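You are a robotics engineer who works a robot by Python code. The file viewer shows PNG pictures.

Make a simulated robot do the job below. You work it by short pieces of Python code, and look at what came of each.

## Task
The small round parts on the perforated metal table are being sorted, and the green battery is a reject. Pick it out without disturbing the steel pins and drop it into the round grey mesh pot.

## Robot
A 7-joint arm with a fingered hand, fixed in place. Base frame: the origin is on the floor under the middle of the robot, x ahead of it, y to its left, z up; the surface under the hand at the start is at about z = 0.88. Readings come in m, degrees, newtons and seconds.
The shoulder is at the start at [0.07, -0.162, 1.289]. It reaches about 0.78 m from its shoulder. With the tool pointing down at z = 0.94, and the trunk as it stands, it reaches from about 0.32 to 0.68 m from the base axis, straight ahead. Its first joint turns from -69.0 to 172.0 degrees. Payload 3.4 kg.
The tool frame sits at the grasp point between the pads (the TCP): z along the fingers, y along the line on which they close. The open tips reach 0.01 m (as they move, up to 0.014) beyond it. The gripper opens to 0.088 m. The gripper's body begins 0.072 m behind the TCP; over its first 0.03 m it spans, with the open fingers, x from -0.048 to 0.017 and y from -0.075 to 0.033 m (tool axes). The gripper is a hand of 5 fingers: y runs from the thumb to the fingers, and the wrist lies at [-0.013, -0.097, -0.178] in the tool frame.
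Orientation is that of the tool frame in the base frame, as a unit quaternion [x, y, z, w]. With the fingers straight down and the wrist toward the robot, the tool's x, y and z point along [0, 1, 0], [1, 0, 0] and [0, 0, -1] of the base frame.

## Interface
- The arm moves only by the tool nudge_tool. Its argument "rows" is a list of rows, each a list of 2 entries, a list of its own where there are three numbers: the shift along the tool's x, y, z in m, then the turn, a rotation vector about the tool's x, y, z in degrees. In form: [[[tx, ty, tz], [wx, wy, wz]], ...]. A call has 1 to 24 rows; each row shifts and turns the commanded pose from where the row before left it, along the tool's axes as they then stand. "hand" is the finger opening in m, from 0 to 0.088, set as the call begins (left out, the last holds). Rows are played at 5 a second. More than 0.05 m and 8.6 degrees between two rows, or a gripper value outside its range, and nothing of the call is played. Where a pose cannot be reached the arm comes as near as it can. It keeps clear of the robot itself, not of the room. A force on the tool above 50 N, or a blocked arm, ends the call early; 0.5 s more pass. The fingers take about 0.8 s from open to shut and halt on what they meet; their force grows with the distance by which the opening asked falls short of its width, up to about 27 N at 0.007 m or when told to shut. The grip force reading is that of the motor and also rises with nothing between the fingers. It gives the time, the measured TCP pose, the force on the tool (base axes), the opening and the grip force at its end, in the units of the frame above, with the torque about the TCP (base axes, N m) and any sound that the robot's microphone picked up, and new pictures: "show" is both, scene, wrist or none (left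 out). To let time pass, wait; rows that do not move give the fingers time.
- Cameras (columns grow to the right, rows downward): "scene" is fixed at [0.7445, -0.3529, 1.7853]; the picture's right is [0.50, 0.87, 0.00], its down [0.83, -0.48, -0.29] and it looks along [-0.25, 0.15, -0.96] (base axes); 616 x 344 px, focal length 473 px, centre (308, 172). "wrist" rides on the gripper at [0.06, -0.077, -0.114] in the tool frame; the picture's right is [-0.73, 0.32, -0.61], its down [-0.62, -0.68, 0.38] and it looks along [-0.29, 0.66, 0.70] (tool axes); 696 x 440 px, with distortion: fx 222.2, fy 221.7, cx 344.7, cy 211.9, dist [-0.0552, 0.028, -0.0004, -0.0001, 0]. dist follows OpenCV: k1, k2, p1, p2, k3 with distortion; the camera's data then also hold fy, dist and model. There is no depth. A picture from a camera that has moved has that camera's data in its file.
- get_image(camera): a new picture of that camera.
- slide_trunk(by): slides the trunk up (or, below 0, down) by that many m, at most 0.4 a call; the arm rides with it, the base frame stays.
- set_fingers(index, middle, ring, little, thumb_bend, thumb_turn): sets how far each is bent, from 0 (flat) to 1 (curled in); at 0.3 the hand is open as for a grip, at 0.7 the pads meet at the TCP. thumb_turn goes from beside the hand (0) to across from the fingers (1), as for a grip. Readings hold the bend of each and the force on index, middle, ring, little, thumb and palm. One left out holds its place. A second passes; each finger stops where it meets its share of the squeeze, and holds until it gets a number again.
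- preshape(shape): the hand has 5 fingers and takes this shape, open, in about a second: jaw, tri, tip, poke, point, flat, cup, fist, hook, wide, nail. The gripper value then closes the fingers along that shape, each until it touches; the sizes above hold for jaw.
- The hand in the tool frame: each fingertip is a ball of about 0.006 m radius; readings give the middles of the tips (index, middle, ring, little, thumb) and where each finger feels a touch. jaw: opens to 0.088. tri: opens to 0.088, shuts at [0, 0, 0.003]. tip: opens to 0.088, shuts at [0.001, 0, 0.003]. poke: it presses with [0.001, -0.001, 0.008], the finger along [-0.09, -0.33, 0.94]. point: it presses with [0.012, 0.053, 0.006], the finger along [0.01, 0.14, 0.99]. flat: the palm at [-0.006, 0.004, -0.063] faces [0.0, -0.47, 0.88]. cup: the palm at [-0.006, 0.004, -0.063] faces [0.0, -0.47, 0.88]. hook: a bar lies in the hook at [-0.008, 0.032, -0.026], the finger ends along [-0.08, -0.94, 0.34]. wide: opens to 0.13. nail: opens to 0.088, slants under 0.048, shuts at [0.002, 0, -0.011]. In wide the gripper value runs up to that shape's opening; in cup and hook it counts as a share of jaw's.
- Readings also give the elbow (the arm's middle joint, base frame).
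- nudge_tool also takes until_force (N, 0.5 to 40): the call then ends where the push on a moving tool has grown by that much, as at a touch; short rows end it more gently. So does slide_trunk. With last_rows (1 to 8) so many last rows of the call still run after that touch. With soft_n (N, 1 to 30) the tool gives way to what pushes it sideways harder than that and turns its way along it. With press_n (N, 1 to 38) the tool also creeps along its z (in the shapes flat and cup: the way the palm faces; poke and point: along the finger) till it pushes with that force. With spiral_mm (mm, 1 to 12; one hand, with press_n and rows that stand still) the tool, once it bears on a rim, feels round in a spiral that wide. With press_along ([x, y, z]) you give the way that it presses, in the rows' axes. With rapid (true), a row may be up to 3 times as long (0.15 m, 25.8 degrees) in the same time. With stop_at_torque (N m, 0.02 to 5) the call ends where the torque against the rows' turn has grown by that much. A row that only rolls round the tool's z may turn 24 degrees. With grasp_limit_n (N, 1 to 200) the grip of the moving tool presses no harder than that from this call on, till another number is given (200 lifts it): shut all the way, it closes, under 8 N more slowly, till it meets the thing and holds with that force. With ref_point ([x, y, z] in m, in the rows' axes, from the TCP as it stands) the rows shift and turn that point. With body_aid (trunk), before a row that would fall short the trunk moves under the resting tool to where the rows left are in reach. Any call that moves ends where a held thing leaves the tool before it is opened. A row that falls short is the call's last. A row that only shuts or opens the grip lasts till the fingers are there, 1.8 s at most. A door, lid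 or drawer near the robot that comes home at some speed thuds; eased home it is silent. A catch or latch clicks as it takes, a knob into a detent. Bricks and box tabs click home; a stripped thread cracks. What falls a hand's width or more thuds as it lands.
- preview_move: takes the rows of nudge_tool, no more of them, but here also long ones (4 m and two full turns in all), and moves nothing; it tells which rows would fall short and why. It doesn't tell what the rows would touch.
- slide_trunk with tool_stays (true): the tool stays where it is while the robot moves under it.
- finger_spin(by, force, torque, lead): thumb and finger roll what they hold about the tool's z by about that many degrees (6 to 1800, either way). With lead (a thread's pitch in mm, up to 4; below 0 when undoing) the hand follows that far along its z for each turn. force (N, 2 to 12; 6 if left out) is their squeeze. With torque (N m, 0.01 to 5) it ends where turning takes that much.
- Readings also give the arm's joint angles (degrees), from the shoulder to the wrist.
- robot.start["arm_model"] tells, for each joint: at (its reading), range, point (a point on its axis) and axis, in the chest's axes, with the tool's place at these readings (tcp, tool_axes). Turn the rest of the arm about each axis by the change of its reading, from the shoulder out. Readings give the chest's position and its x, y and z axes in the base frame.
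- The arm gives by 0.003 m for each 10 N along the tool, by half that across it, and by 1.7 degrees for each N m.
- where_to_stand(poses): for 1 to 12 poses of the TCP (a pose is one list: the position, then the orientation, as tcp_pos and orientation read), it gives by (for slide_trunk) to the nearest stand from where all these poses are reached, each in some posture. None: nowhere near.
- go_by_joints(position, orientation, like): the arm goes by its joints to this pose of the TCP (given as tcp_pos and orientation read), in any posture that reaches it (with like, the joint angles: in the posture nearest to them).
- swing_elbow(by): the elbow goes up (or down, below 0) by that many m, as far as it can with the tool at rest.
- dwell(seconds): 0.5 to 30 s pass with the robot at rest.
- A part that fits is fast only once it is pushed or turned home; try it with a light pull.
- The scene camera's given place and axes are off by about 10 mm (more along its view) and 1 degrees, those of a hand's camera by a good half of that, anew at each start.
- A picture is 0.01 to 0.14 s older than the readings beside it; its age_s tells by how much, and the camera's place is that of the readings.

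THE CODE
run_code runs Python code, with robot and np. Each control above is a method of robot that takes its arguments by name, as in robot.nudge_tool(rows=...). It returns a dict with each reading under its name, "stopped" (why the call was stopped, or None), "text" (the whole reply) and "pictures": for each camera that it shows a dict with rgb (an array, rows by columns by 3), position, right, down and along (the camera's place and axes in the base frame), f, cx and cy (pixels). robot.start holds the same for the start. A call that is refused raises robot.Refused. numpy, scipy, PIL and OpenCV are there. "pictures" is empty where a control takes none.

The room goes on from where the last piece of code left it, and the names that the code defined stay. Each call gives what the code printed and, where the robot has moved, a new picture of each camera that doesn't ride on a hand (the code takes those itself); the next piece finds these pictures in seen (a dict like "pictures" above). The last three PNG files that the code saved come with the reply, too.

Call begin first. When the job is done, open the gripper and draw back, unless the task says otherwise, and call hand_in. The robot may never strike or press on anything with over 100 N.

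Request:
begin()

```text
The code runs in /workdir/runs/start0.
clock: 0.0
tcp_pos: [0.4254, -0.068, 1.1935]
orientation: [0.707, 0.707, 0.001, -0.001]
ft_force: [-0.2, 0.5, -0.1]
wrist_torque: [0.01, -0.02, 0.01]
opening: 0.0876
grasp_force: 0.1
shape: jaw
bend: [0.3, 0.3, 0.3, 0.3, 0.3, 0.97]
finger forces: [0.1, 0.0, 0.0, 0.0, 0.0, 0.0]
fingertips: [[0.0052, 0.0489, 0.0013], [-0.0098, 0.0493, 0.0034], [-0.0229, 0.0501, -0.0001], [-0.0361, 0.0478, -0.016], [0.0001, -0.05, 0.0017]]
joint angles: [127.8, 37.5, -112.8, 132.8, 74.9, -73.4, 97.4]
elbow: [0.2817, -0.3279, 1.4395]
trunk travel left (down, up): [-0.775, 0.165]
chest position: [0.0001, -0.0018, 1.2884]
chest axes: [[1.0, 0.0, -0.0006], [0.0, 1.0, 0.0015], [0.0006, -0.0015, 1.0]]
at 0 s; pictures: scene
```

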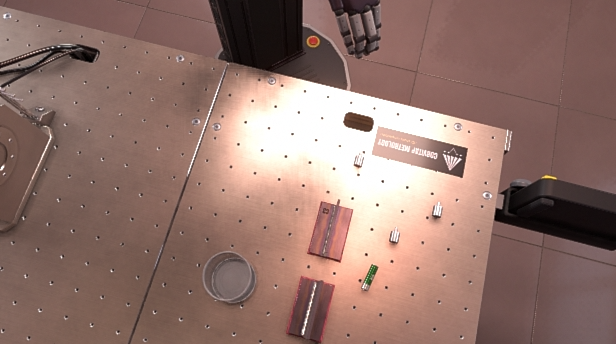

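```python
from PIL import Image
import cv2
print(robot.start.keys())
print(robot.start['arm_model'])
def save(p,name,s=2,crop=None):
    im=Image.fromarray(p['rgb'])
    if crop: im=im.crop(crop)
    im=im.resize((im.width*s,im.height*s),Image.LANCZOS); im.save(name)
s=robot.get_image(camera='scene'); w=robot.get_image(camera='wrist')
print(s.keys()); print(s['text'])
s=s['pictures']['scene']; w=w['pictures']['wrist']
for p in (s,w): print({k:v for k,v in p.items() if k!='rgb'})
save(s,'s.png',4,(180,120,500,344)); save(w,'w.png',2)
```

```text
dict_keys(['stopped', 'text', 'clock', 'tcp_pos', 'orientation', 'ft_force', 'wrist_torque', 'opening', 'grasp_force', 'shape', 'bend', 'finger forces', 'fingertips', 'joint angles', 'elbow', 'trunk travel left (down, up)', 'chest position', 'chest axes', 'pictures', 'arm_model'])
{'at': [127.81, 37.54, -112.77, 132.84, 74.92, -73.43, 97.37], 'range': [[-66.0, 170.0], [-23.0, 147.0], [-147.0, 147.0], [2.0, 144.0], [-164.0, 164.0], [-81.0, 81.0], [-172.0, 172.0]], 'point': [[0.0692, -0.0932, 0.0002], [0.0692, -0.1598, 0.0003], [0.1272, -0.2162, 0.0454], [0.2821, -0.327, 0.1519], [0.3145, -0.2461, 0.1375], [0.3276, -0.0775, 0.0836], [0.3607, -0.0776, 0.0397]], 'axis': [[0.0, -1.0, 0.0015], [0.6136, -0.0011, -0.7897], [0.6261, -0.6086, 0.4874], [-0.3796, 0.3081, 0.8724], [0.0737, 0.95, -0.3035], [0.7917, 0.1293, 0.597], [0.6023, -0.0016, -0.7983]], 'slides': [False, False, False, False, False, False, False], 'tcp': [0.4246, -0.0653, -0.0942], 'tool_axes': [[0.0002, 1.0, -0.0019], [1.0, -0.0002, 0.0005], [0.0005, -0.0019, -1.0]]}
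dict_keys(['stopped', 'text', 'taken', 'pictures'])
taken
{'position': array([ 0.7445, -0.3529,  1.7853]), 'right': array([0.498 , 0.8672, 0.    ]), 'down': array([ 0.8293, -0.4762, -0.2925]), 'along': array([-0.2536,  0.1456, -0.9563]), 'f': 472.6, 'cx': 308.0, 'cy': 172.0, 'age_s': 0.101}
{'position': array([ 0.3491, -0.0093,  1.3084]), 'right': array([ 0.3236, -0.7271,  0.6055]), 'down': array([-0.6822, -0.6228, -0.3832]), 'along': array([ 0.6557, -0.2891, -0.6974]), 'f': 222.2, 'cx': 344.7, 'cy': 211.9, 'fy': 221.7, 'dist': array([-0.0552,  0.028 , -0.0004, -0.0001,  0.    ]), 'model': 'radial', 'age_s': 0.033}
at 0 s; pictures: s.png, w.png
```

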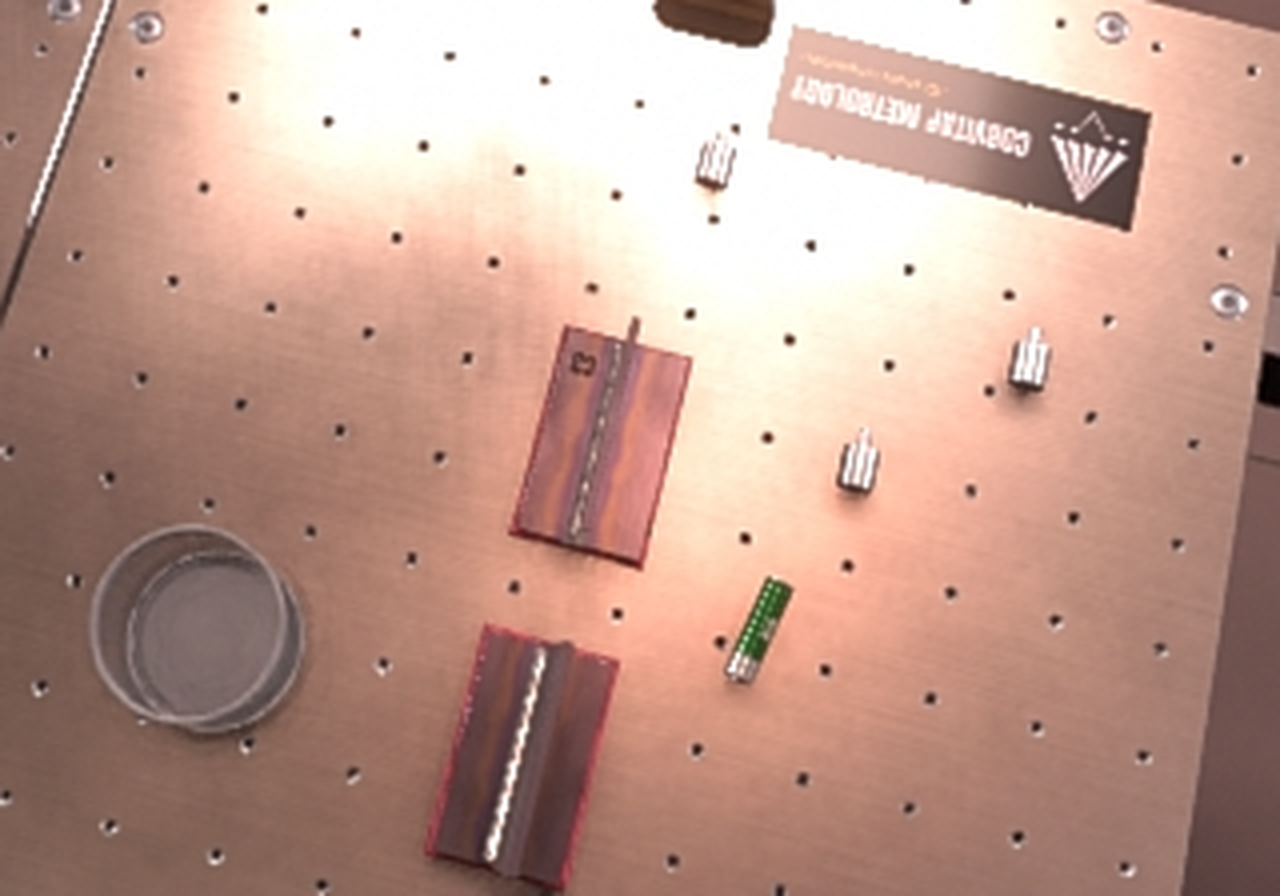

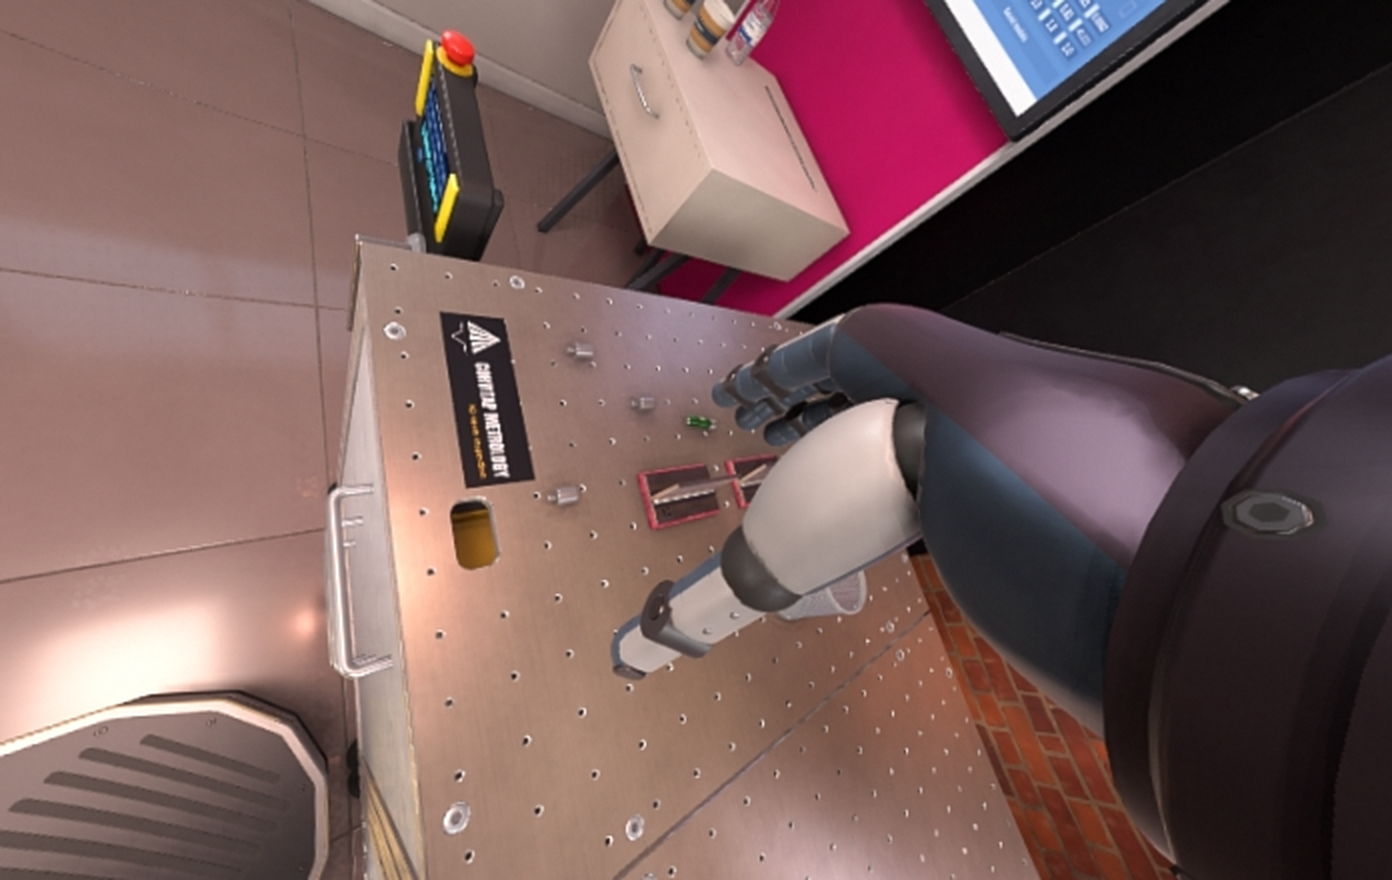

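```python
from scipy.spatial.transform import Rotation as Rot
def ray(p,u,v):
    if 'dist' in p:
        K=np.array([[p['f'],0,p['cx']],[0,p['fy'],p['cy']],[0,0,1]])
        x,y=cv2.undistortPointsIter(np.array([[[u,v]]],float),K,np.array(p['dist']),None,None,(3,100,1e-9))[0,0]
    else: x,y=(u-p['cx'])/p['f'],(v-p['cy'])/p['f']
    d=x*np.array(p['right'])+y*np.array(p['down'])+np.array(p['along'])
    return np.array(p['position']),d/np.linalg.norm(d)
def onz(p,u,v,z):
    o,d=ray(p,u,v); return o+d*(z-o[2])/d[2]
def tri(*rs):
    A=np.zeros((3,3));b=np.zeros(3)
    for o,d in rs:
        M=np.eye(3)-np.outer(d,d);A+=M;b+=M@o
    x=np.linalg.solve(A,b)
    return x,[round(float(np.linalg.norm(np.cross(x-o,d))),4) for o,d in rs]
def proj(p,X):
    d=np.array(X)-p['position']; x=d@p['right']/(d@p['along']); y=d@p['down']/(d@p['along'])
    if 'dist' in p:
        k1,k2,p1,p2,k3=p['dist']; r=x*x+y*y; g=1+k1*r+k2*r*r
        x,y=x*g+2*p1*x*y+p2*(r+2*x*x),y*g+p1*(r+2*y*y)+2*p2*x*y
    return np.array([p['cx']+p['f']*x,p['cy']+p.get('fy',p['f'])*y])
np.set_printoptions(precision=4,suppress=True)
S=lambda u,v:(180+u/4-.5,120+v/4-.5)
for n,(u,v),(a,b) in [('bat',(760,630),(700,423)),('pin1',(858,470),(643,404)),('pin2',(1028,368),(581,351)),('pin3',(715,168),(566,495)),('bolt',(1228,301),(516,283)),('bolt2',(1112,27),(394,330)),('bolt3',(146,27),(456,817)),('plate',(567,327),(651,530)),('plate',(691,358),(638,473))]:
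    print(n,onz(s,*S(u,v),0.885),onz(w,a/2-.5,b/2-.5,0.885),tri(ray(s,*S(u,v)),ray(w,a/2-.5,b/2-.5)))
for n,(u,v) in [('b1',(781,581)),('b2',(738,680)),('potb',(215,643)),('pott',(190,624)),('pl',(511,533)),('pl',(642,568)),('pl2',(486,626)),('pl2',(619,661)),('pl2',(566,890))]:
    print(n,onz(s,*S(u,v),0.885))
save(w,'w.png',6,(260,150,450,320))
```

```text
bat [ 0.7405 -0.2183  0.885 ] [ 0.7618 -0.1968  0.885 ] (array([ 0.748 , -0.2063,  0.8896]), [0.0146, 0.0146])
pin1 [ 0.7003 -0.138   0.885 ] [ 0.7208 -0.113   0.885 ] (array([ 0.7074, -0.1248,  0.8893]), [0.0155, 0.0155])
pin2 [ 0.6996 -0.0393  0.885 ] [ 0.722  -0.0121  0.885 ] (array([ 0.7052, -0.0263,  0.8932]), [0.016, 0.016])
pin3 [ 0.5368 -0.1175  0.885 ] [ 0.5569 -0.093   0.885 ] (array([ 0.5458, -0.105 ,  0.8891]), [0.0156, 0.0156])
bolt [0.7208 0.0648 0.885 ] [0.7382 0.0954 0.885 ] (array([0.7239, 0.0787, 0.8908]), [0.0154, 0.0154])
bolt2 [0.5734 0.0992 0.885 ] [0.5901 0.1317 0.885 ] (array([0.5773, 0.1118, 0.8953]), [0.0161, 0.0161])
bolt3 [ 0.3265 -0.3307  0.885 ] [ 0.3058 -0.1515  0.885 ] (array([ 0.2392, -0.2878,  0.6032]), [0.0537, 0.0537])
plate [ 0.5705 -0.2231  0.885 ] [ 0.5825 -0.1966  0.885 ] (array([ 0.5779, -0.211 ,  0.8777]), [0.0141, 0.0141])
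plate [ 0.6139 -0.1787  0.885 ] [ 0.6328 -0.1509  0.885 ] (array([ 0.6228, -0.1644,  0.8851]), [0.0167, 0.0167])
b1 [ 0.7263 -0.1978  0.885 ]
b2 [ 0.7546 -0.2392  0.885 ]
potb [ 0.6192 -0.4414  0.885 ]
pott [ 0.6057 -0.4476  0.885 ]
pl [ 0.6437 -0.2967  0.885 ]
pl [ 0.6886 -0.2513  0.885 ]
pl2 [ 0.6753 -0.3282  0.885 ]
pl2 [ 0.7199 -0.2826  0.885 ]
pl2 [ 0.794  -0.3545  0.885 ]
at 0 s; pictures: w.png
```

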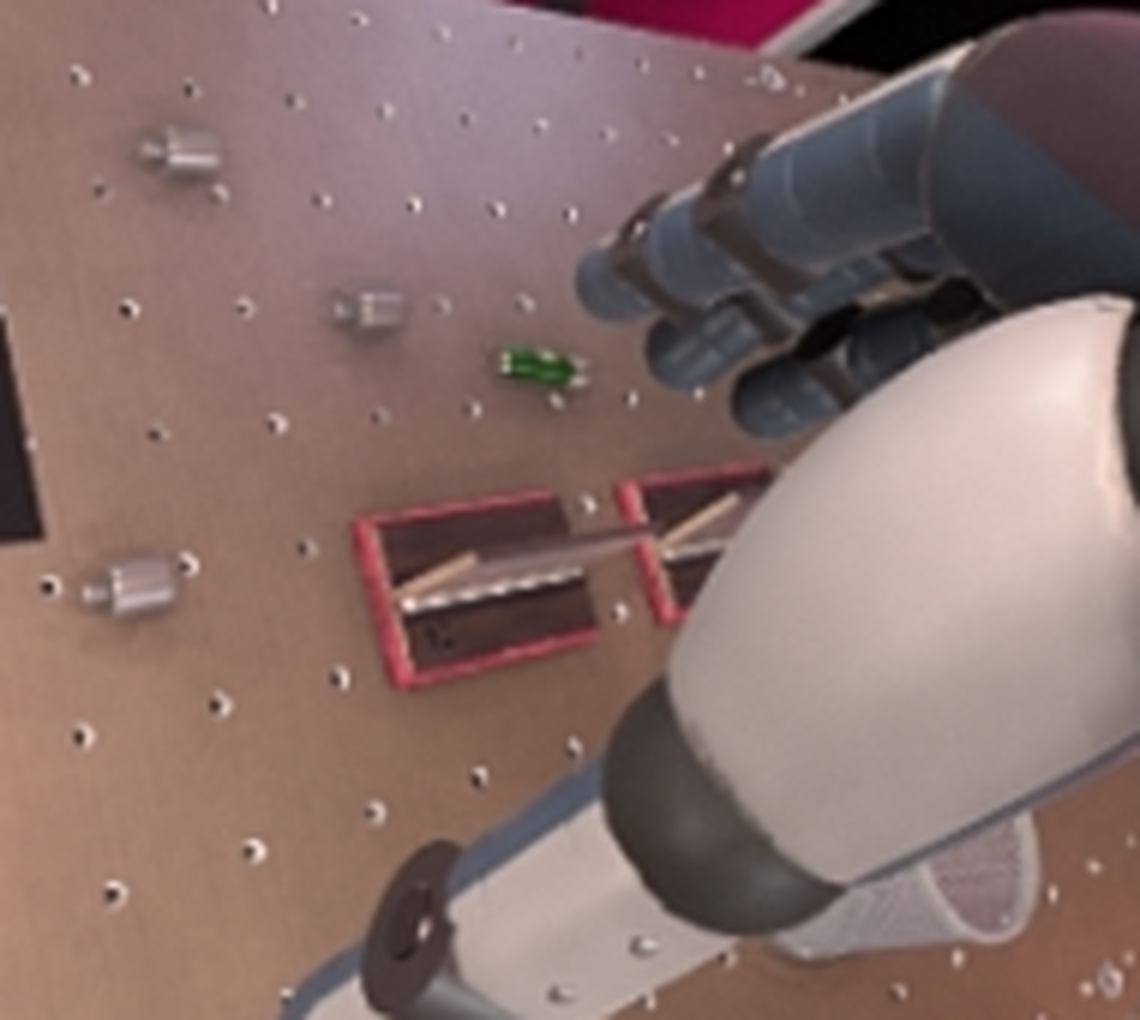

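```python
def ori(yaw,tx=0,ty=0):
    # yaw: direction of tool y in base; tx,ty: turns about tool x,y
    c,s_=np.cos(np.radians(yaw)),np.sin(np.radians(yaw))
    R=np.array([[-s_,c,0],[c,s_,0],[0,0,-1.]]).T
    return Rot.from_matrix(R)*Rot.from_euler('y',ty,degrees=True)*Rot.from_euler('x',tx,degrees=True)
for P in ([0.74,-0.215,0.887],[0.76,-0.2,0.887]):
  for yaw,tx,ty in [(34,0,0),(20,0,0),(34,0,-10),(34,0,-20),(34,0,-30),(34,-10,0),(34,-20,0),(34,-10,-10),(34,-10,-20),(20,0,-15)]:
    R=ori(yaw,tx,ty)
    r=robot.where_to_stand(poses=[list(P)+list(R.as_quat())])
    print(P,yaw,tx,ty,R.apply([-0.013,-0.097,-0.178])+P,r['text'])
```

```text
[0.74, -0.215, 0.887] 34 0 0 [ 0.6669 -0.28    1.065 ] by: None
[0.74, -0.215, 0.887] 20 0 0 [ 0.6533 -0.2604  1.065 ] by: None
[0.74, -0.215, 0.887] 34 0 -10 [ 0.6495 -0.2542  1.0646] by: None
[0.74, -0.215, 0.887] 34 0 -20 [ 0.6324 -0.2289  1.0587] by: None
[0.74, -0.215, 0.887] 34 0 -30 [ 0.6161 -0.2048  1.0477] by: None
[0.74, -0.215, 0.887] 34 -10 0 [ 0.6424 -0.2965  1.0455] by: None
[0.74, -0.215, 0.887] 34 -20 0 [ 0.6212 -0.3108  1.0211] by: None
[0.74, -0.215, 0.887] 34 -10 -10 [ 0.627  -0.2735  1.0453] by: None
[0.74, -0.215, 0.887] 34 -10 -20 [ 0.6117 -0.2509  1.0403] by: None
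[0.74, -0.215, 0.887] 20 0 -15 [ 0.6374 -0.2167  1.0623] by: None
[0.76, -0.2, 0.887] 34 0 0 [ 0.6869 -0.265   1.065 ] by: None
[0.76, -0.2, 0.887] 20 0 0 [ 0.6733 -0.2454  1.065 ] by: None
[0.76, -0.2, 0.887] 34 0 -10 [ 0.6695 -0.2392  1.0646] by: None
[0.76, -0.2, 0.887] 34 0 -20 [ 0.6524 -0.2139  1.0587] by: None
[0.76, -0.2, 0.887] 34 0 -30 [ 0.6361 -0.1898  1.0477] by: None
[0.76, -0.2, 0.887] 34 -10 0 [ 0.6624 -0.2815  1.0455] by: None
[0.76, -0.2, 0.887] 34 -20 0 [ 0.6412 -0.2958  1.0211] by: None
[0.76, -0.2, 0.887] 34 -10 -10 [ 0.647  -0.2585  1.0453] by: None
[0.76, -0.2, 0.887] 34 -10 -20 [ 0.6317 -0.2359  1.0403] by: None
[0.76, -0.2, 0.887] 20 0 -15 [ 0.6574 -0.2017  1.0623] by: None
at 0 s; pictures: scene
```

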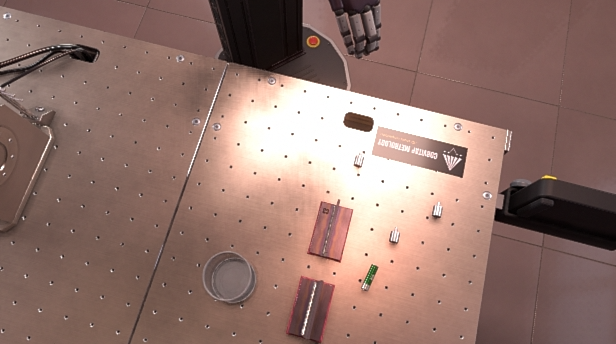

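```python
am=robot.start['arm_model']
q0=np.array(am['at']);PT=np.array(am['point']);AX=np.array(am['axis']);RG=np.array(am['range'])
AX=AX/np.linalg.norm(AX,axis=1)[:,None]
def fk(q,full=False):
    R=np.eye(3);t=np.zeros(3);pts=[]
    for i in range(7):
        Ri=Rot.from_rotvec(AX[i]*np.radians(q[i]-q0[i])).as_matrix()
        pts.append(R@PT[i]+t)
        t=t+R@(PT[i]-Ri@PT[i]);R=R@Ri
    p=R@np.array(am['tcp'])+t; Rt=R@np.array(am['tool_axes']).T
    return (p,Rt,np.array(pts)) if full else (p,Rt)
for i in range(6): print(i,np.linalg.norm(PT[i+1]-PT[i]))
print(np.linalg.norm(PT[3]-PT[1]),np.linalg.norm(PT[5]-PT[3]),np.linalg.norm(PT[6]-PT[5]))
Rt=np.array(am['tool_axes']).T
print('w5',Rt.T@(PT[5]-am['tcp']),'w6',Rt.T@(PT[6]-am['tcp']))
for yaw,tx,ty in [(0,0,0),(34,0,0),(0,-20,0),(34,0,-30),(34,-20,-20),(0,-30,0),(0,-45,0)]:
    out=[]
    for x in (0.62,0.66,0.68,0.70,0.72,0.74,0.76,0.78):
        r=robot.where_to_stand(poses=[[x,-0.21,0.887]+list(ori(yaw,tx,ty).as_quat())])
        out.append((x,r['text']))
    print(yaw,tx,ty,out)
```

```text
0 0.06660007507503275
1 0.09262272939187229
2 0.2182038038165238
3 0.08832853446084113
4 0.17749022508296058
5 0.05498026918813694
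0.3102657087078751 0.2626506995992967 0.05498026918813694
w5 [-0.0126 -0.0969 -0.1778] w6 [-0.0126 -0.0638 -0.1339]
0 0 0 [(0.62, 'by: -0.2'), (0.66, 'by: -0.2'), (0.68, 'by: -0.2'), (0.7, 'by: -0.2'), (0.72, 'by: None'), (0.74, 'by: None'), (0.76, 'by: None'), (0.78, 'by: None')]
34 0 0 [(0.62, 'by: -0.2'), (0.66, 'by: -0.2'), (0.68, 'by: None'), (0.7, 'by: None'), (0.72, 'by: None'), (0.74, 'by: None'), (0.76, 'by: None'), (0.78, 'by: None')]
0 -20 0 [(0.62, 'by: -0.1'), (0.66, 'by: -0.2'), (0.68, 'by: -0.2'), (0.7, 'by: -0.2'), (0.72, 'by: -0.2'), (0.74, 'by: -0.2'), (0.76, 'by: -0.3'), (0.78, 'by: None')]
34 0 -30 [(0.62, 'by: -0.1'), (0.66, 'by: -0.2'), (0.68, 'by: -0.2'), (0.7, 'by: -0.2'), (0.72, 'by: -0.2'), (0.74, 'by: None'), (0.76, 'by: None'), (0.78, 'by: None')]
34 -20 -20 [(0.62, 'by: -0.1'), (0.66, 'by: -0.2'), (0.68, 'by: -0.2'), (0.7, 'by: -0.2'), (0.72, 'by: -0.2'), (0.74, 'by: -0.2'), (0.76, 'by: None'), (0.78, 'by: None')]
0 -30 0 [(0.62, 'by: -0.1'), (0.66, 'by: -0.2'), (0.68, 'by: -0.2'), (0.7, 'by: -0.3'), (0.72, 'by: -0.3'), (0.74, 'by: -0.3'), (0.76, 'by: -0.3'), (0.78, 'by: -0.3')]
0 -45 0 [(0.62, 'by: -0.1'), (0.66, 'by: -0.2'), (0.68, 'by: -0.2'), (0.7, 'by: -0.3'), (0.72, 'by: -0.3'), (0.74, 'by: -0.3'), (0.76, 'by: -0.3'), (0.78, 'by: -0.3')]
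at 0 s; pictures: scene
```

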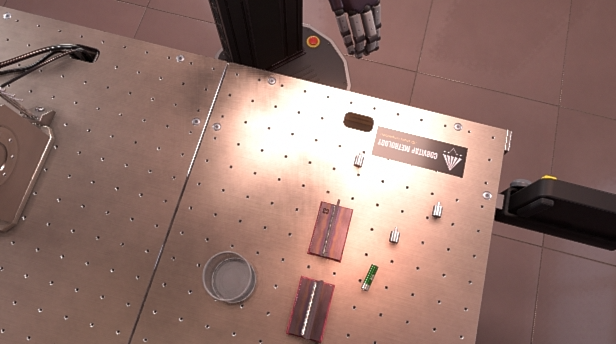

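```python
from scipy.optimize import least_squares
for q4 in (2,10,20,25,30,35,40,50,60):
    q=q0.copy();q[3]=q4
    p,R,pts=fk(q,True); print(q4,np.linalg.norm(pts[5]-pts[1]))
def ik(P,R,cz,qi=None,n=8,marg=3):
    best=[]
    rng=np.random.default_rng(0)
    for k in range(n):
        qs=np.array(qi,float) if (qi is not None and k==0) else rng.uniform(RG[:,0]+10,RG[:,1]-10)
        qs=np.clip(qs,RG[:,0]+marg+.1,RG[:,1]-marg-.1)
        def f(q):
            p,Rt=fk(q)
            return np.r_[(p+[0,-0.0018,cz]-P)*1000,np.degrees(Rot.from_matrix(Rt@R.as_matrix().T).as_rotvec())*3,(q-RG.mean(1))/(RG[:,1]-RG[:,0])*0.5]
        r=least_squares(f,qs,bounds=(RG[:,0]+marg,RG[:,1]-marg),max_nfev=60)
        best.append((r.cost,np.linalg.norm(r.fun[:3]),np.linalg.norm(r.fun[3:6])/3,r.x))
    best.sort(key=lambda a:a[0]); return best[0][1:]
for yaw,tx,ty in [(34,0,-30),(34,-20,-20),(34,-10,-30),(20,-15,-15),(34,-10,-40)]:
    e,a,q=ik(np.array([0.75,-0.21,0.887]),ori(yaw,tx,ty),1.06,n=4)
    print(yaw,tx,ty,round(e,1),round(a,1),q.round(0),fk(q,True)[2][3]+[0,0,1.06])
```

```text
2 0.5709619082275806
10 0.5728675902055582
20 0.5713522680138452
25 0.5689733404573359
30 0.5655190342609099
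35 0.5609960669372219
40 0.555413239538014
50 0.5411135487586249
60 0.5227315035301258
34 0 -30 0.0 0.0 [  99.   18. -128.   38.  107.  -32.  -21.] [ 0.3693 -0.2321  1.091 ]
34 -20 -20 0.0 0.0 [ 100.   27. -134.   46.  -11.   16.  107.] [ 0.3533 -0.2809  1.0903]
34 -10 -30 0.0 0.0 [ 105.   21. -144.   49.  -54.   13.  153.] [ 0.3601 -0.253   1.1143]
20 -15 -15 0.0 0.0 [ 97. -12. 117.  47. -63. -42. -86.] [ 0.3764 -0.1226  1.0825]
34 -10 -40 0.0 0.0 [ 102.   25. -130.   57.   63.  -19.   17.] [ 0.3553 -0.2727  1.1011]
at 0 s; pictures: none, as the robot has not moved
```

```python
last=robot.start
def pose(r=None):
    r=r or last
    return np.array(r['tcp_pos']),Rot.from_quat(r['orientation'])
def mkrows(P,R,step=0.025,ang=5,start=None):
    p0,R0=start or pose()
    P=np.array(P,float); rv=(R0.inv()*R).as_rotvec()
    n=max(1,int(np.ceil(max(np.linalg.norm(P-p0)/step,np.degrees(np.linalg.norm(rv))/ang))))
    rows=[]
    for i in range(n):
        Ri=R0*Rot.from_rotvec(rv*i/n)
        rows.append([Ri.inv().apply((P-p0)/n).tolist(),np.degrees(rv/n).tolist()])
    return rows
def brief(r):
    print({k:r.get(k) for k in ('stopped','clock','tcp_pos','orientation','ft_force','opening','grasp_force','finger forces','joint angles','elbow','chest position')})
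def move(P,R,step=0.025,ang=5,check=True,**kw):
    global last
    rows=mkrows(P,R,step,ang)
    for i in range(0,len(rows),24):
        if check: print('preview:',robot.preview_move(rows=rows[i:i+24])['text'])
        last=robot.nudge_tool(rows=rows[i:i+24],**kw)
        if last['stopped']: break
    brief(last)
    p,Rm=pose(); print('err mm',((p-P)*1000).round(1),'deg',np.degrees((R.inv()*Rm).as_rotvec()).round(2))
    return last
views=[]
def snap():
    p=robot.get_image(camera='wrist')['pictures']['wrist']; p['tcp']=pose(); views.append(p); return p
w['tcp']=pose(); views.append(w)
move([0.56,-0.16,1.17],ori(0,-10,0))
last=robot.slide_trunk(by=-0.12); brief(last)
save(snap(),'w.png',2)
```

```text
preview: every row is in reach
fingertips at the last pose, as now bent (base frame): [[0.608, -0.155, 1.177], [0.61, -0.169, 1.177], [0.609, -0.183, 1.18], [0.604, -0.196, 1.195], [0.511, -0.16, 1.161]]
{'stopped': None, 'clock': 2.8, 'tcp_pos': [0.5611, -0.1609, 1.1714], 'orientation': [0.704, 0.705, 0.062, 0.062], 'ft_force': [0.6, 0.2, -0.6], 'opening': 0.0876, 'grasp_force': 0.0, 'finger forces': [0.1, 0.0, 0.0, 0.1, 0.0, 0.0], 'joint angles': [120.9, 46.8, -122.4, 112.5, 57.9, -55.9, 79.1], 'elbow': [0.274, -0.3685, 1.393], 'chest position': [0.0002, -0.0021, 1.2879]}
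err mm [ 1.1 -0.9  1.4] deg [-0.06  0.01 -0.08]
{'stopped': None, 'clock': 4.9, 'tcp_pos': [0.5626, -0.1605, 1.0531], 'orientation': [0.704, 0.705, 0.062, 0.062], 'ft_force': [0.3, -0.3, 0.7], 'opening': 0.0876, 'grasp_force': 0.1, 'finger forces': [0.0, 0.0, 0.0, 0.0, 0.1, 0.0], 'joint angles': [120.8, 46.8, -122.4, 112.4, 57.8, -55.8, 79.2], 'elbow': [0.2755, -0.3667, 1.2764], 'chest position': [-0.0004, -0.0021, 1.1688]}
at 5 s; pictures: scene, w.png
```

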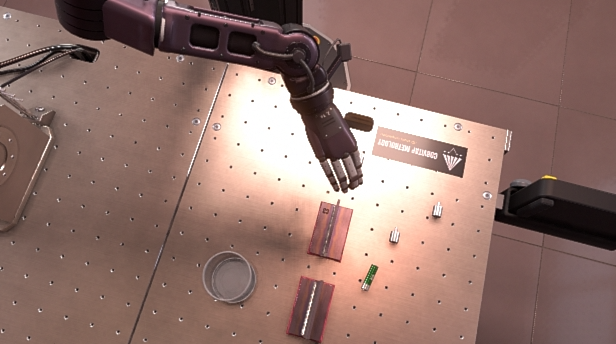

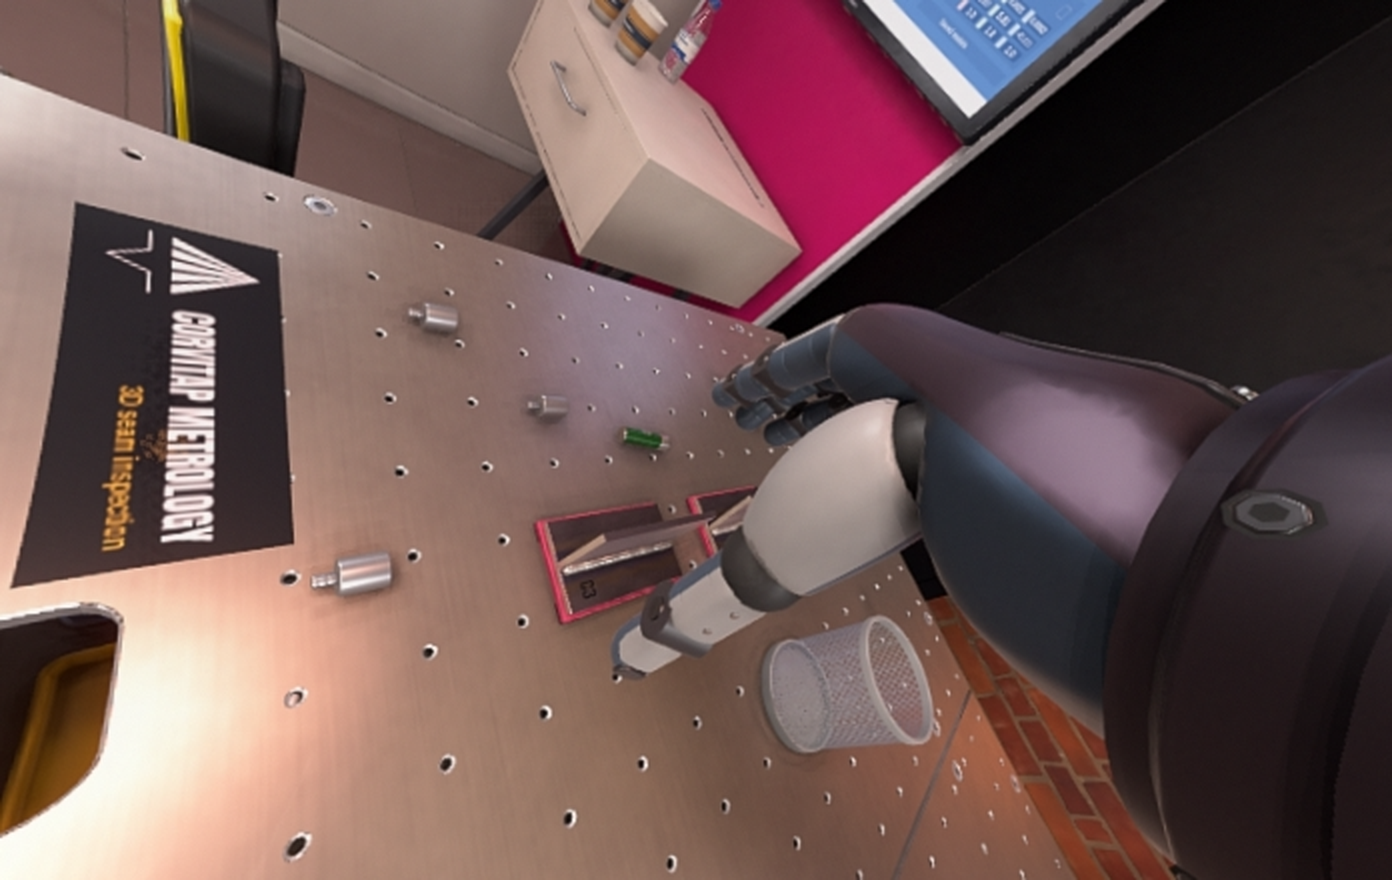

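```python
move([0.69,-0.22,1.05],ori(30,-10,-25))
save(snap(),'w.png',2)
```

```text
preview: every row is in reach
fingertips at the last pose, as now bent (base frame): [[0.727, -0.19, 1.052], [0.735, -0.201, 1.058], [0.74, -0.211, 1.066], [0.739, -0.218, 1.086], [0.648, -0.249, 1.04]]
{'stopped': None, 'clock': 7.0, 'tcp_pos': [0.6897, -0.222, 1.0499], 'orientation': [0.471, 0.851, -0.033, 0.229], 'ft_force': [0.7, 0.2, 0.1], 'opening': 0.0876, 'grasp_force': 0.0, 'finger forces': [0.0, 0.0, 0.0, 0.0, 0.1, 0.1], 'joint angles': [111.5, 38.7, -123.1, 75.1, 78.7, -30.8, 9.7], 'elbow': [0.3143, -0.3375, 1.2487], 'chest position': [0.0009, -0.0018, 1.1692]}
err mm [-0.3 -2.  -0.1] deg [-0.06  0.07  0.17]
at 7 s; pictures: scene, w.png
```

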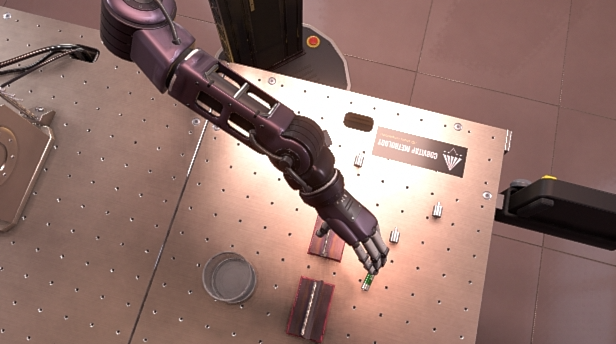

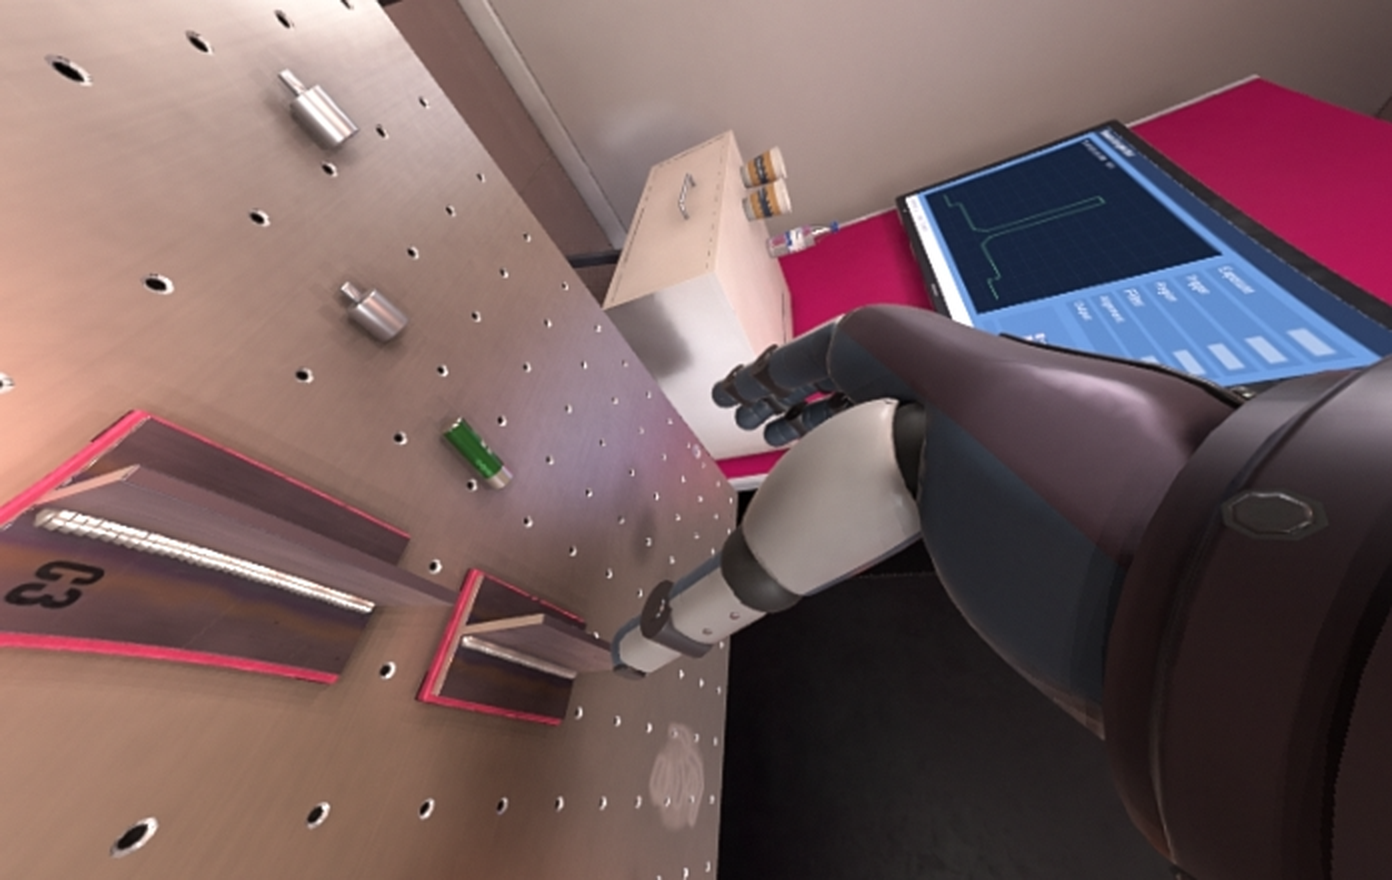

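```python
move([0.63,-0.24,1.07],ori(0,0,5))
save(snap(),'w1.png',2)
move([0.58,-0.30,1.09],ori(35,0,-5))
save(snap(),'w2.png',2)
```

```text
preview: every row is in reach
fingertips at the last pose, as now bent (base frame): [[0.678, -0.233, 1.067], [0.679, -0.247, 1.065], [0.679, -0.261, 1.067], [0.677, -0.276, 1.082], [0.579, -0.239, 1.068]]
{'stopped': None, 'clock': 9.1, 'tcp_pos': [0.6304, -0.2373, 1.0693], 'orientation': [0.705, 0.708, 0.029, -0.032], 'ft_force': [0.3, 0.3, 0.3], 'opening': 0.0876, 'grasp_force': 0.1, 'finger forces': [0.0, 0.0, 0.1, 0.0, 0.0, 0.0], 'joint angles': [117.1, 44.4, -120.8, 78.2, 94.7, -49.5, 35.8], 'elbow': [0.2873, -0.3603, 1.267], 'chest position': [0.0007, -0.002, 1.1697]}
err mm [ 0.4  2.7 -0.7] deg [ 0.25 -0.06 -0.23]
preview: every row is in reach
fingertips at the last pose, as now bent (base frame): [[0.616, -0.269, 1.087], [0.625, -0.28, 1.088], [0.633, -0.291, 1.092], [0.638, -0.302, 1.109], [0.538, -0.33, 1.089]]
{'stopped': None, 'clock': 11.2, 'tcp_pos': [0.5778, -0.2998, 1.0905], 'orientation': [0.462, 0.886, -0.022, 0.037], 'ft_force': [0.4, -0.3, 0.0], 'opening': 0.0876, 'grasp_force': 0.1, 'finger forces': [0.0, 0.1, 0.0, 0.1, 0.0, 0.0], 'joint angles': [116.4, 57.8, -111.1, 78.9, 109.5, -57.7, -19.2], 'elbow': [0.2431, -0.411, 1.2465], 'chest position': [0.0017, -0.0023, 1.17]}
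err mm [-2.2  0.2  0.5] deg [0.28 0.07 0.07]
at 11 s; pictures: scene, w1.png, w2.png
```

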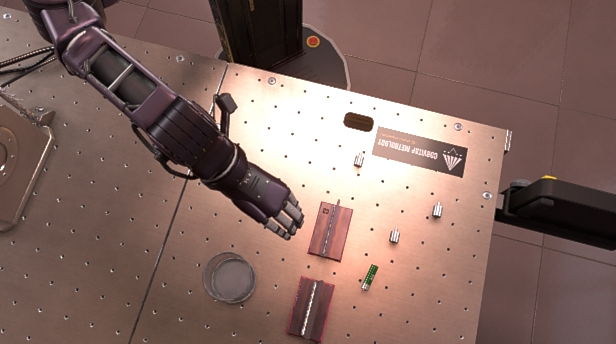

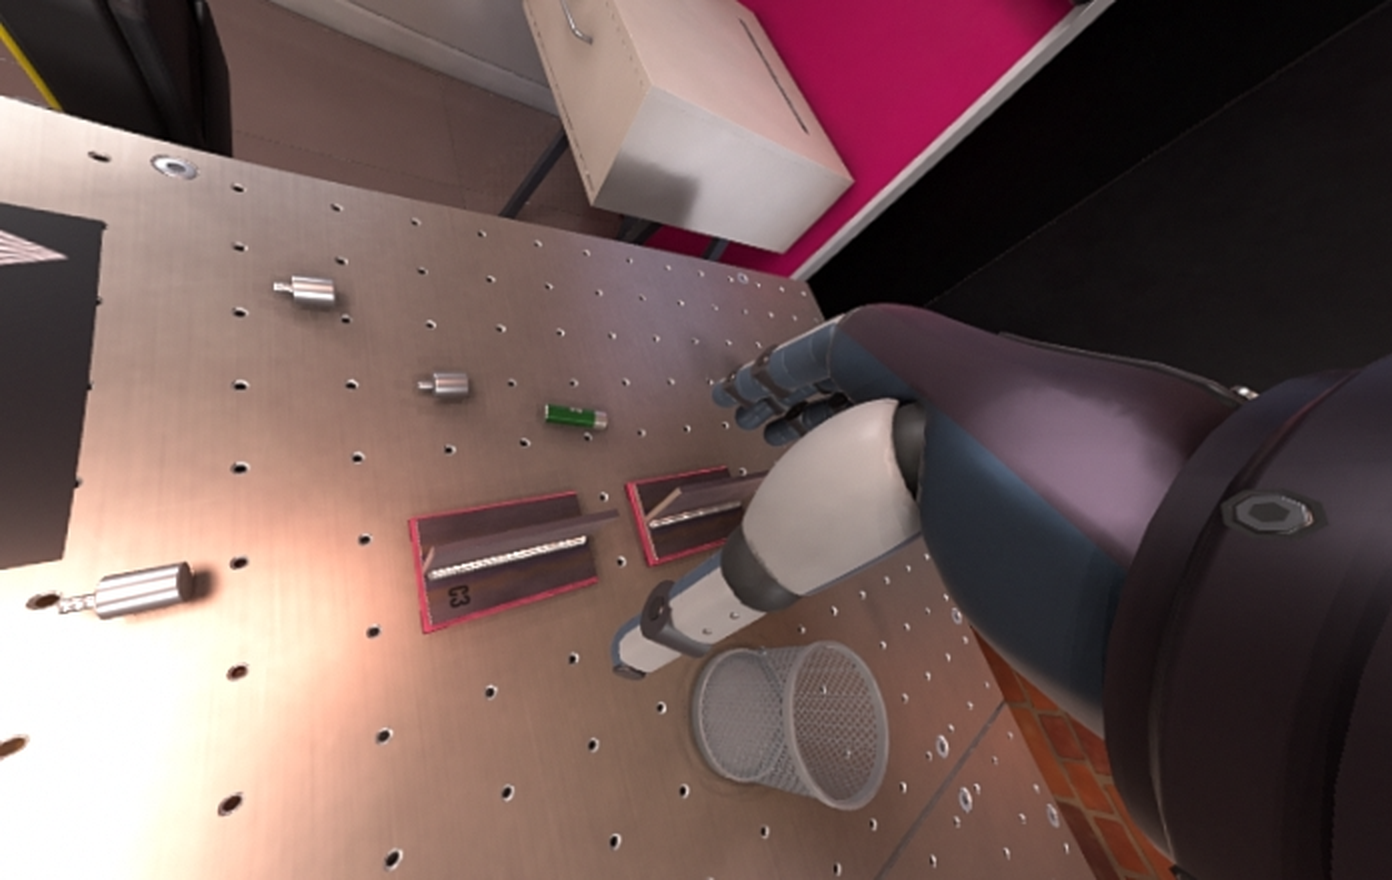

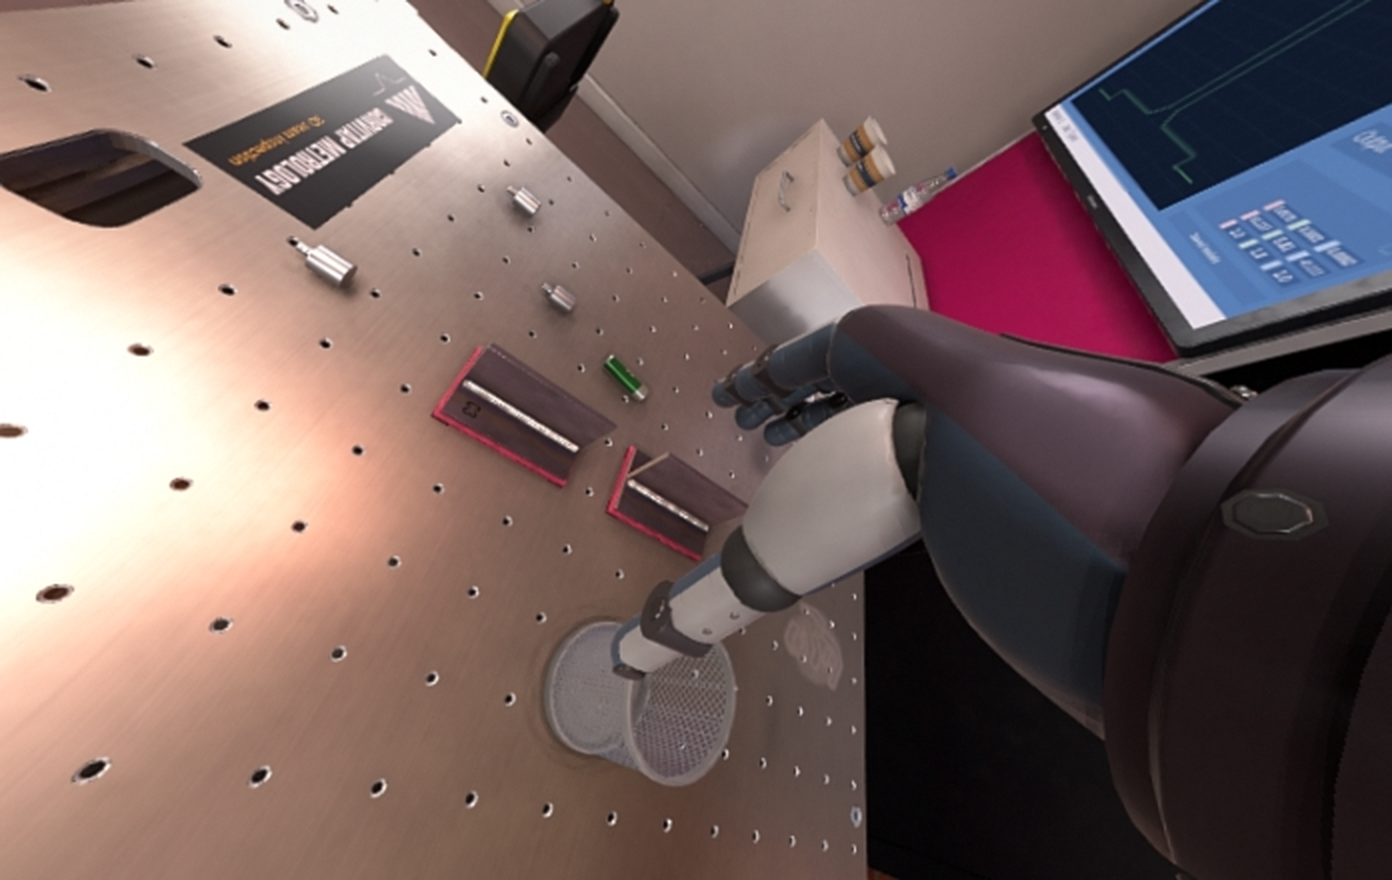

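```python
H={0:[(448,275),(405,356),(409,405),(415,456),(422,512),(430,572),(439,634),(449,703),(461,776),(547,545),(504,614),(514,676),(527,740),(539,810),(569,653),(582,712),(595,774),(604,583),(594,535),(642,744),(682,719),(563,403),(572,445),(612,441),(605,365)],
1:[(133,153),(270,197),(365,224),(372,275),(380,333),(390,398),(401,470),(414,555),(430,651),(448,763),(294,697),(298,846),(439,245),(472,401),(487,466),(503,540),(523,621),(545,712),(570,818),(642,763),(697,722),(725,805),(672,863),(554,463),(523,352),(511,304),(740,691),(608,460)],
2:[(68,69),(199,42),(283,18),(157,283),(259,217),(329,169),(381,131),(304,375),(412,252),(450,210),(401,438),(442,370),(476,316),(504,272),(502,420),(527,367),(472,485),(528,521),(549,460),(435,566),(387,670),(134,836),(317,814),(426,807),(502,804),(559,803),(572,551),(578,712)],
3:[(98,156),(238,187),(239,246),(240,312),(240,384),(240,468),(239,562),(237,671),(231,803),(336,207),(341,260),(352,384),(358,457),(364,539),(374,631),(384,736),(393,858),(430,324),(450,449),(490,691),(507,792),(573,658),(593,745),(615,841),(661,708),(684,791),(525,442),(512,382),(604,496),(621,561),(765,831),(501,328)],
4:[(33,82),(145,62),(222,41),(227,289),(140,350),(375,293),(325,343),(262,405),(180,484),(54,593),(405,388),(358,450),(299,526),(220,624),(91,769),(437,488),(394,561),(338,653),(259,776),(506,521),(473,592),(432,678),(378,787),(567,549),(540,617),(509,699),(471,799),(547,809),(611,818),(445,338),(478,295),(416,252),(531,334),(582,368)]}
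px=lambda a,b:(a/2-.25,b/2-.25)
import matplotlib; matplotlib.use('Agg'); import matplotlib.pyplot as plt
plt.figure(figsize=(10,10))
for k in H:
    X=np.array([onz(views[k],*px(*h),0.88) for h in H[k]]); plt.plot(X[:,0],X[:,1],'o',label=str(k),ms=4)
plt.axis('equal');plt.legend();plt.grid();plt.savefig('g.png')
```

```text
Traceback (most recent call last):
  File "code9", line 8, in <module>
    import matplotlib; matplotlib.use('Agg'); import matplotlib.pyplot as plt
    ^^^^^^^^^^^^^^^^^
ModuleNotFoundError: No module named 'matplotlib'
at 11 s; pictures: none, as the robot has not moved
```

```python
im=np.full((1200,1200,3),255,np.uint8)
cols=[(255,0,0),(0,160,0),(0,0,255),(200,150,0),(0,0,0)]
for k in H:
    for h in H[k]:
        X=onz(views[k],*px(*h),0.88); cv2.circle(im,(int((X[0]-0.25)*1500),int((0.2-X[1])*1500)),3,cols[k],-1)
Image.fromarray(im).save('g.png')
print(np.array([onz(views[3],*px(*h),0.88) for h in H[3]]))
```

```text
[[ 0.7159  0.1124  0.88  ]
 [ 0.7527  0.0765  0.88  ]
 [ 0.7163  0.0404  0.88  ]
 [ 0.6799  0.0039  0.88  ]
 [ 0.6443 -0.0315  0.88  ]
 [ 0.6077 -0.068   0.88  ]
 [ 0.5718 -0.1035  0.88  ]
 [ 0.5361 -0.139   0.88  ]
 [ 0.5005 -0.1749  0.88  ]
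 [ 0.7881  0.0406  0.88  ]
 [ 0.7522  0.0044  0.88  ]
 [ 0.6801 -0.068   0.88  ]
 [ 0.6439 -0.1037  0.88  ]
 [ 0.6074 -0.1389  0.88  ]
 [ 0.5718 -0.175   0.88  ]
 [ 0.5359 -0.2108  0.88  ]
 [ 0.5006 -0.246   0.88  ]
 [ 0.7518 -0.0676  0.88  ]
 [ 0.6798 -0.1397  0.88  ]
 [ 0.5719 -0.2459  0.88  ]
 [ 0.5359 -0.2816  0.88  ]
 [ 0.6074 -0.2819  0.88  ]
 [ 0.5712 -0.3175  0.88  ]
 [ 0.5358 -0.3529  0.88  ]
 [ 0.6066 -0.3534  0.88  ]
 [ 0.571  -0.3887  0.88  ]
 [ 0.7158 -0.1753  0.88  ]
 [ 0.7521 -0.1392  0.88  ]
 [ 0.7156 -0.247   0.88  ]
 [ 0.679  -0.2824  0.88  ]
 [ 0.5712 -0.4599  0.88  ]
 [ 0.7884 -0.1037  0.88  ]]
at 11 s; pictures: g.png
```

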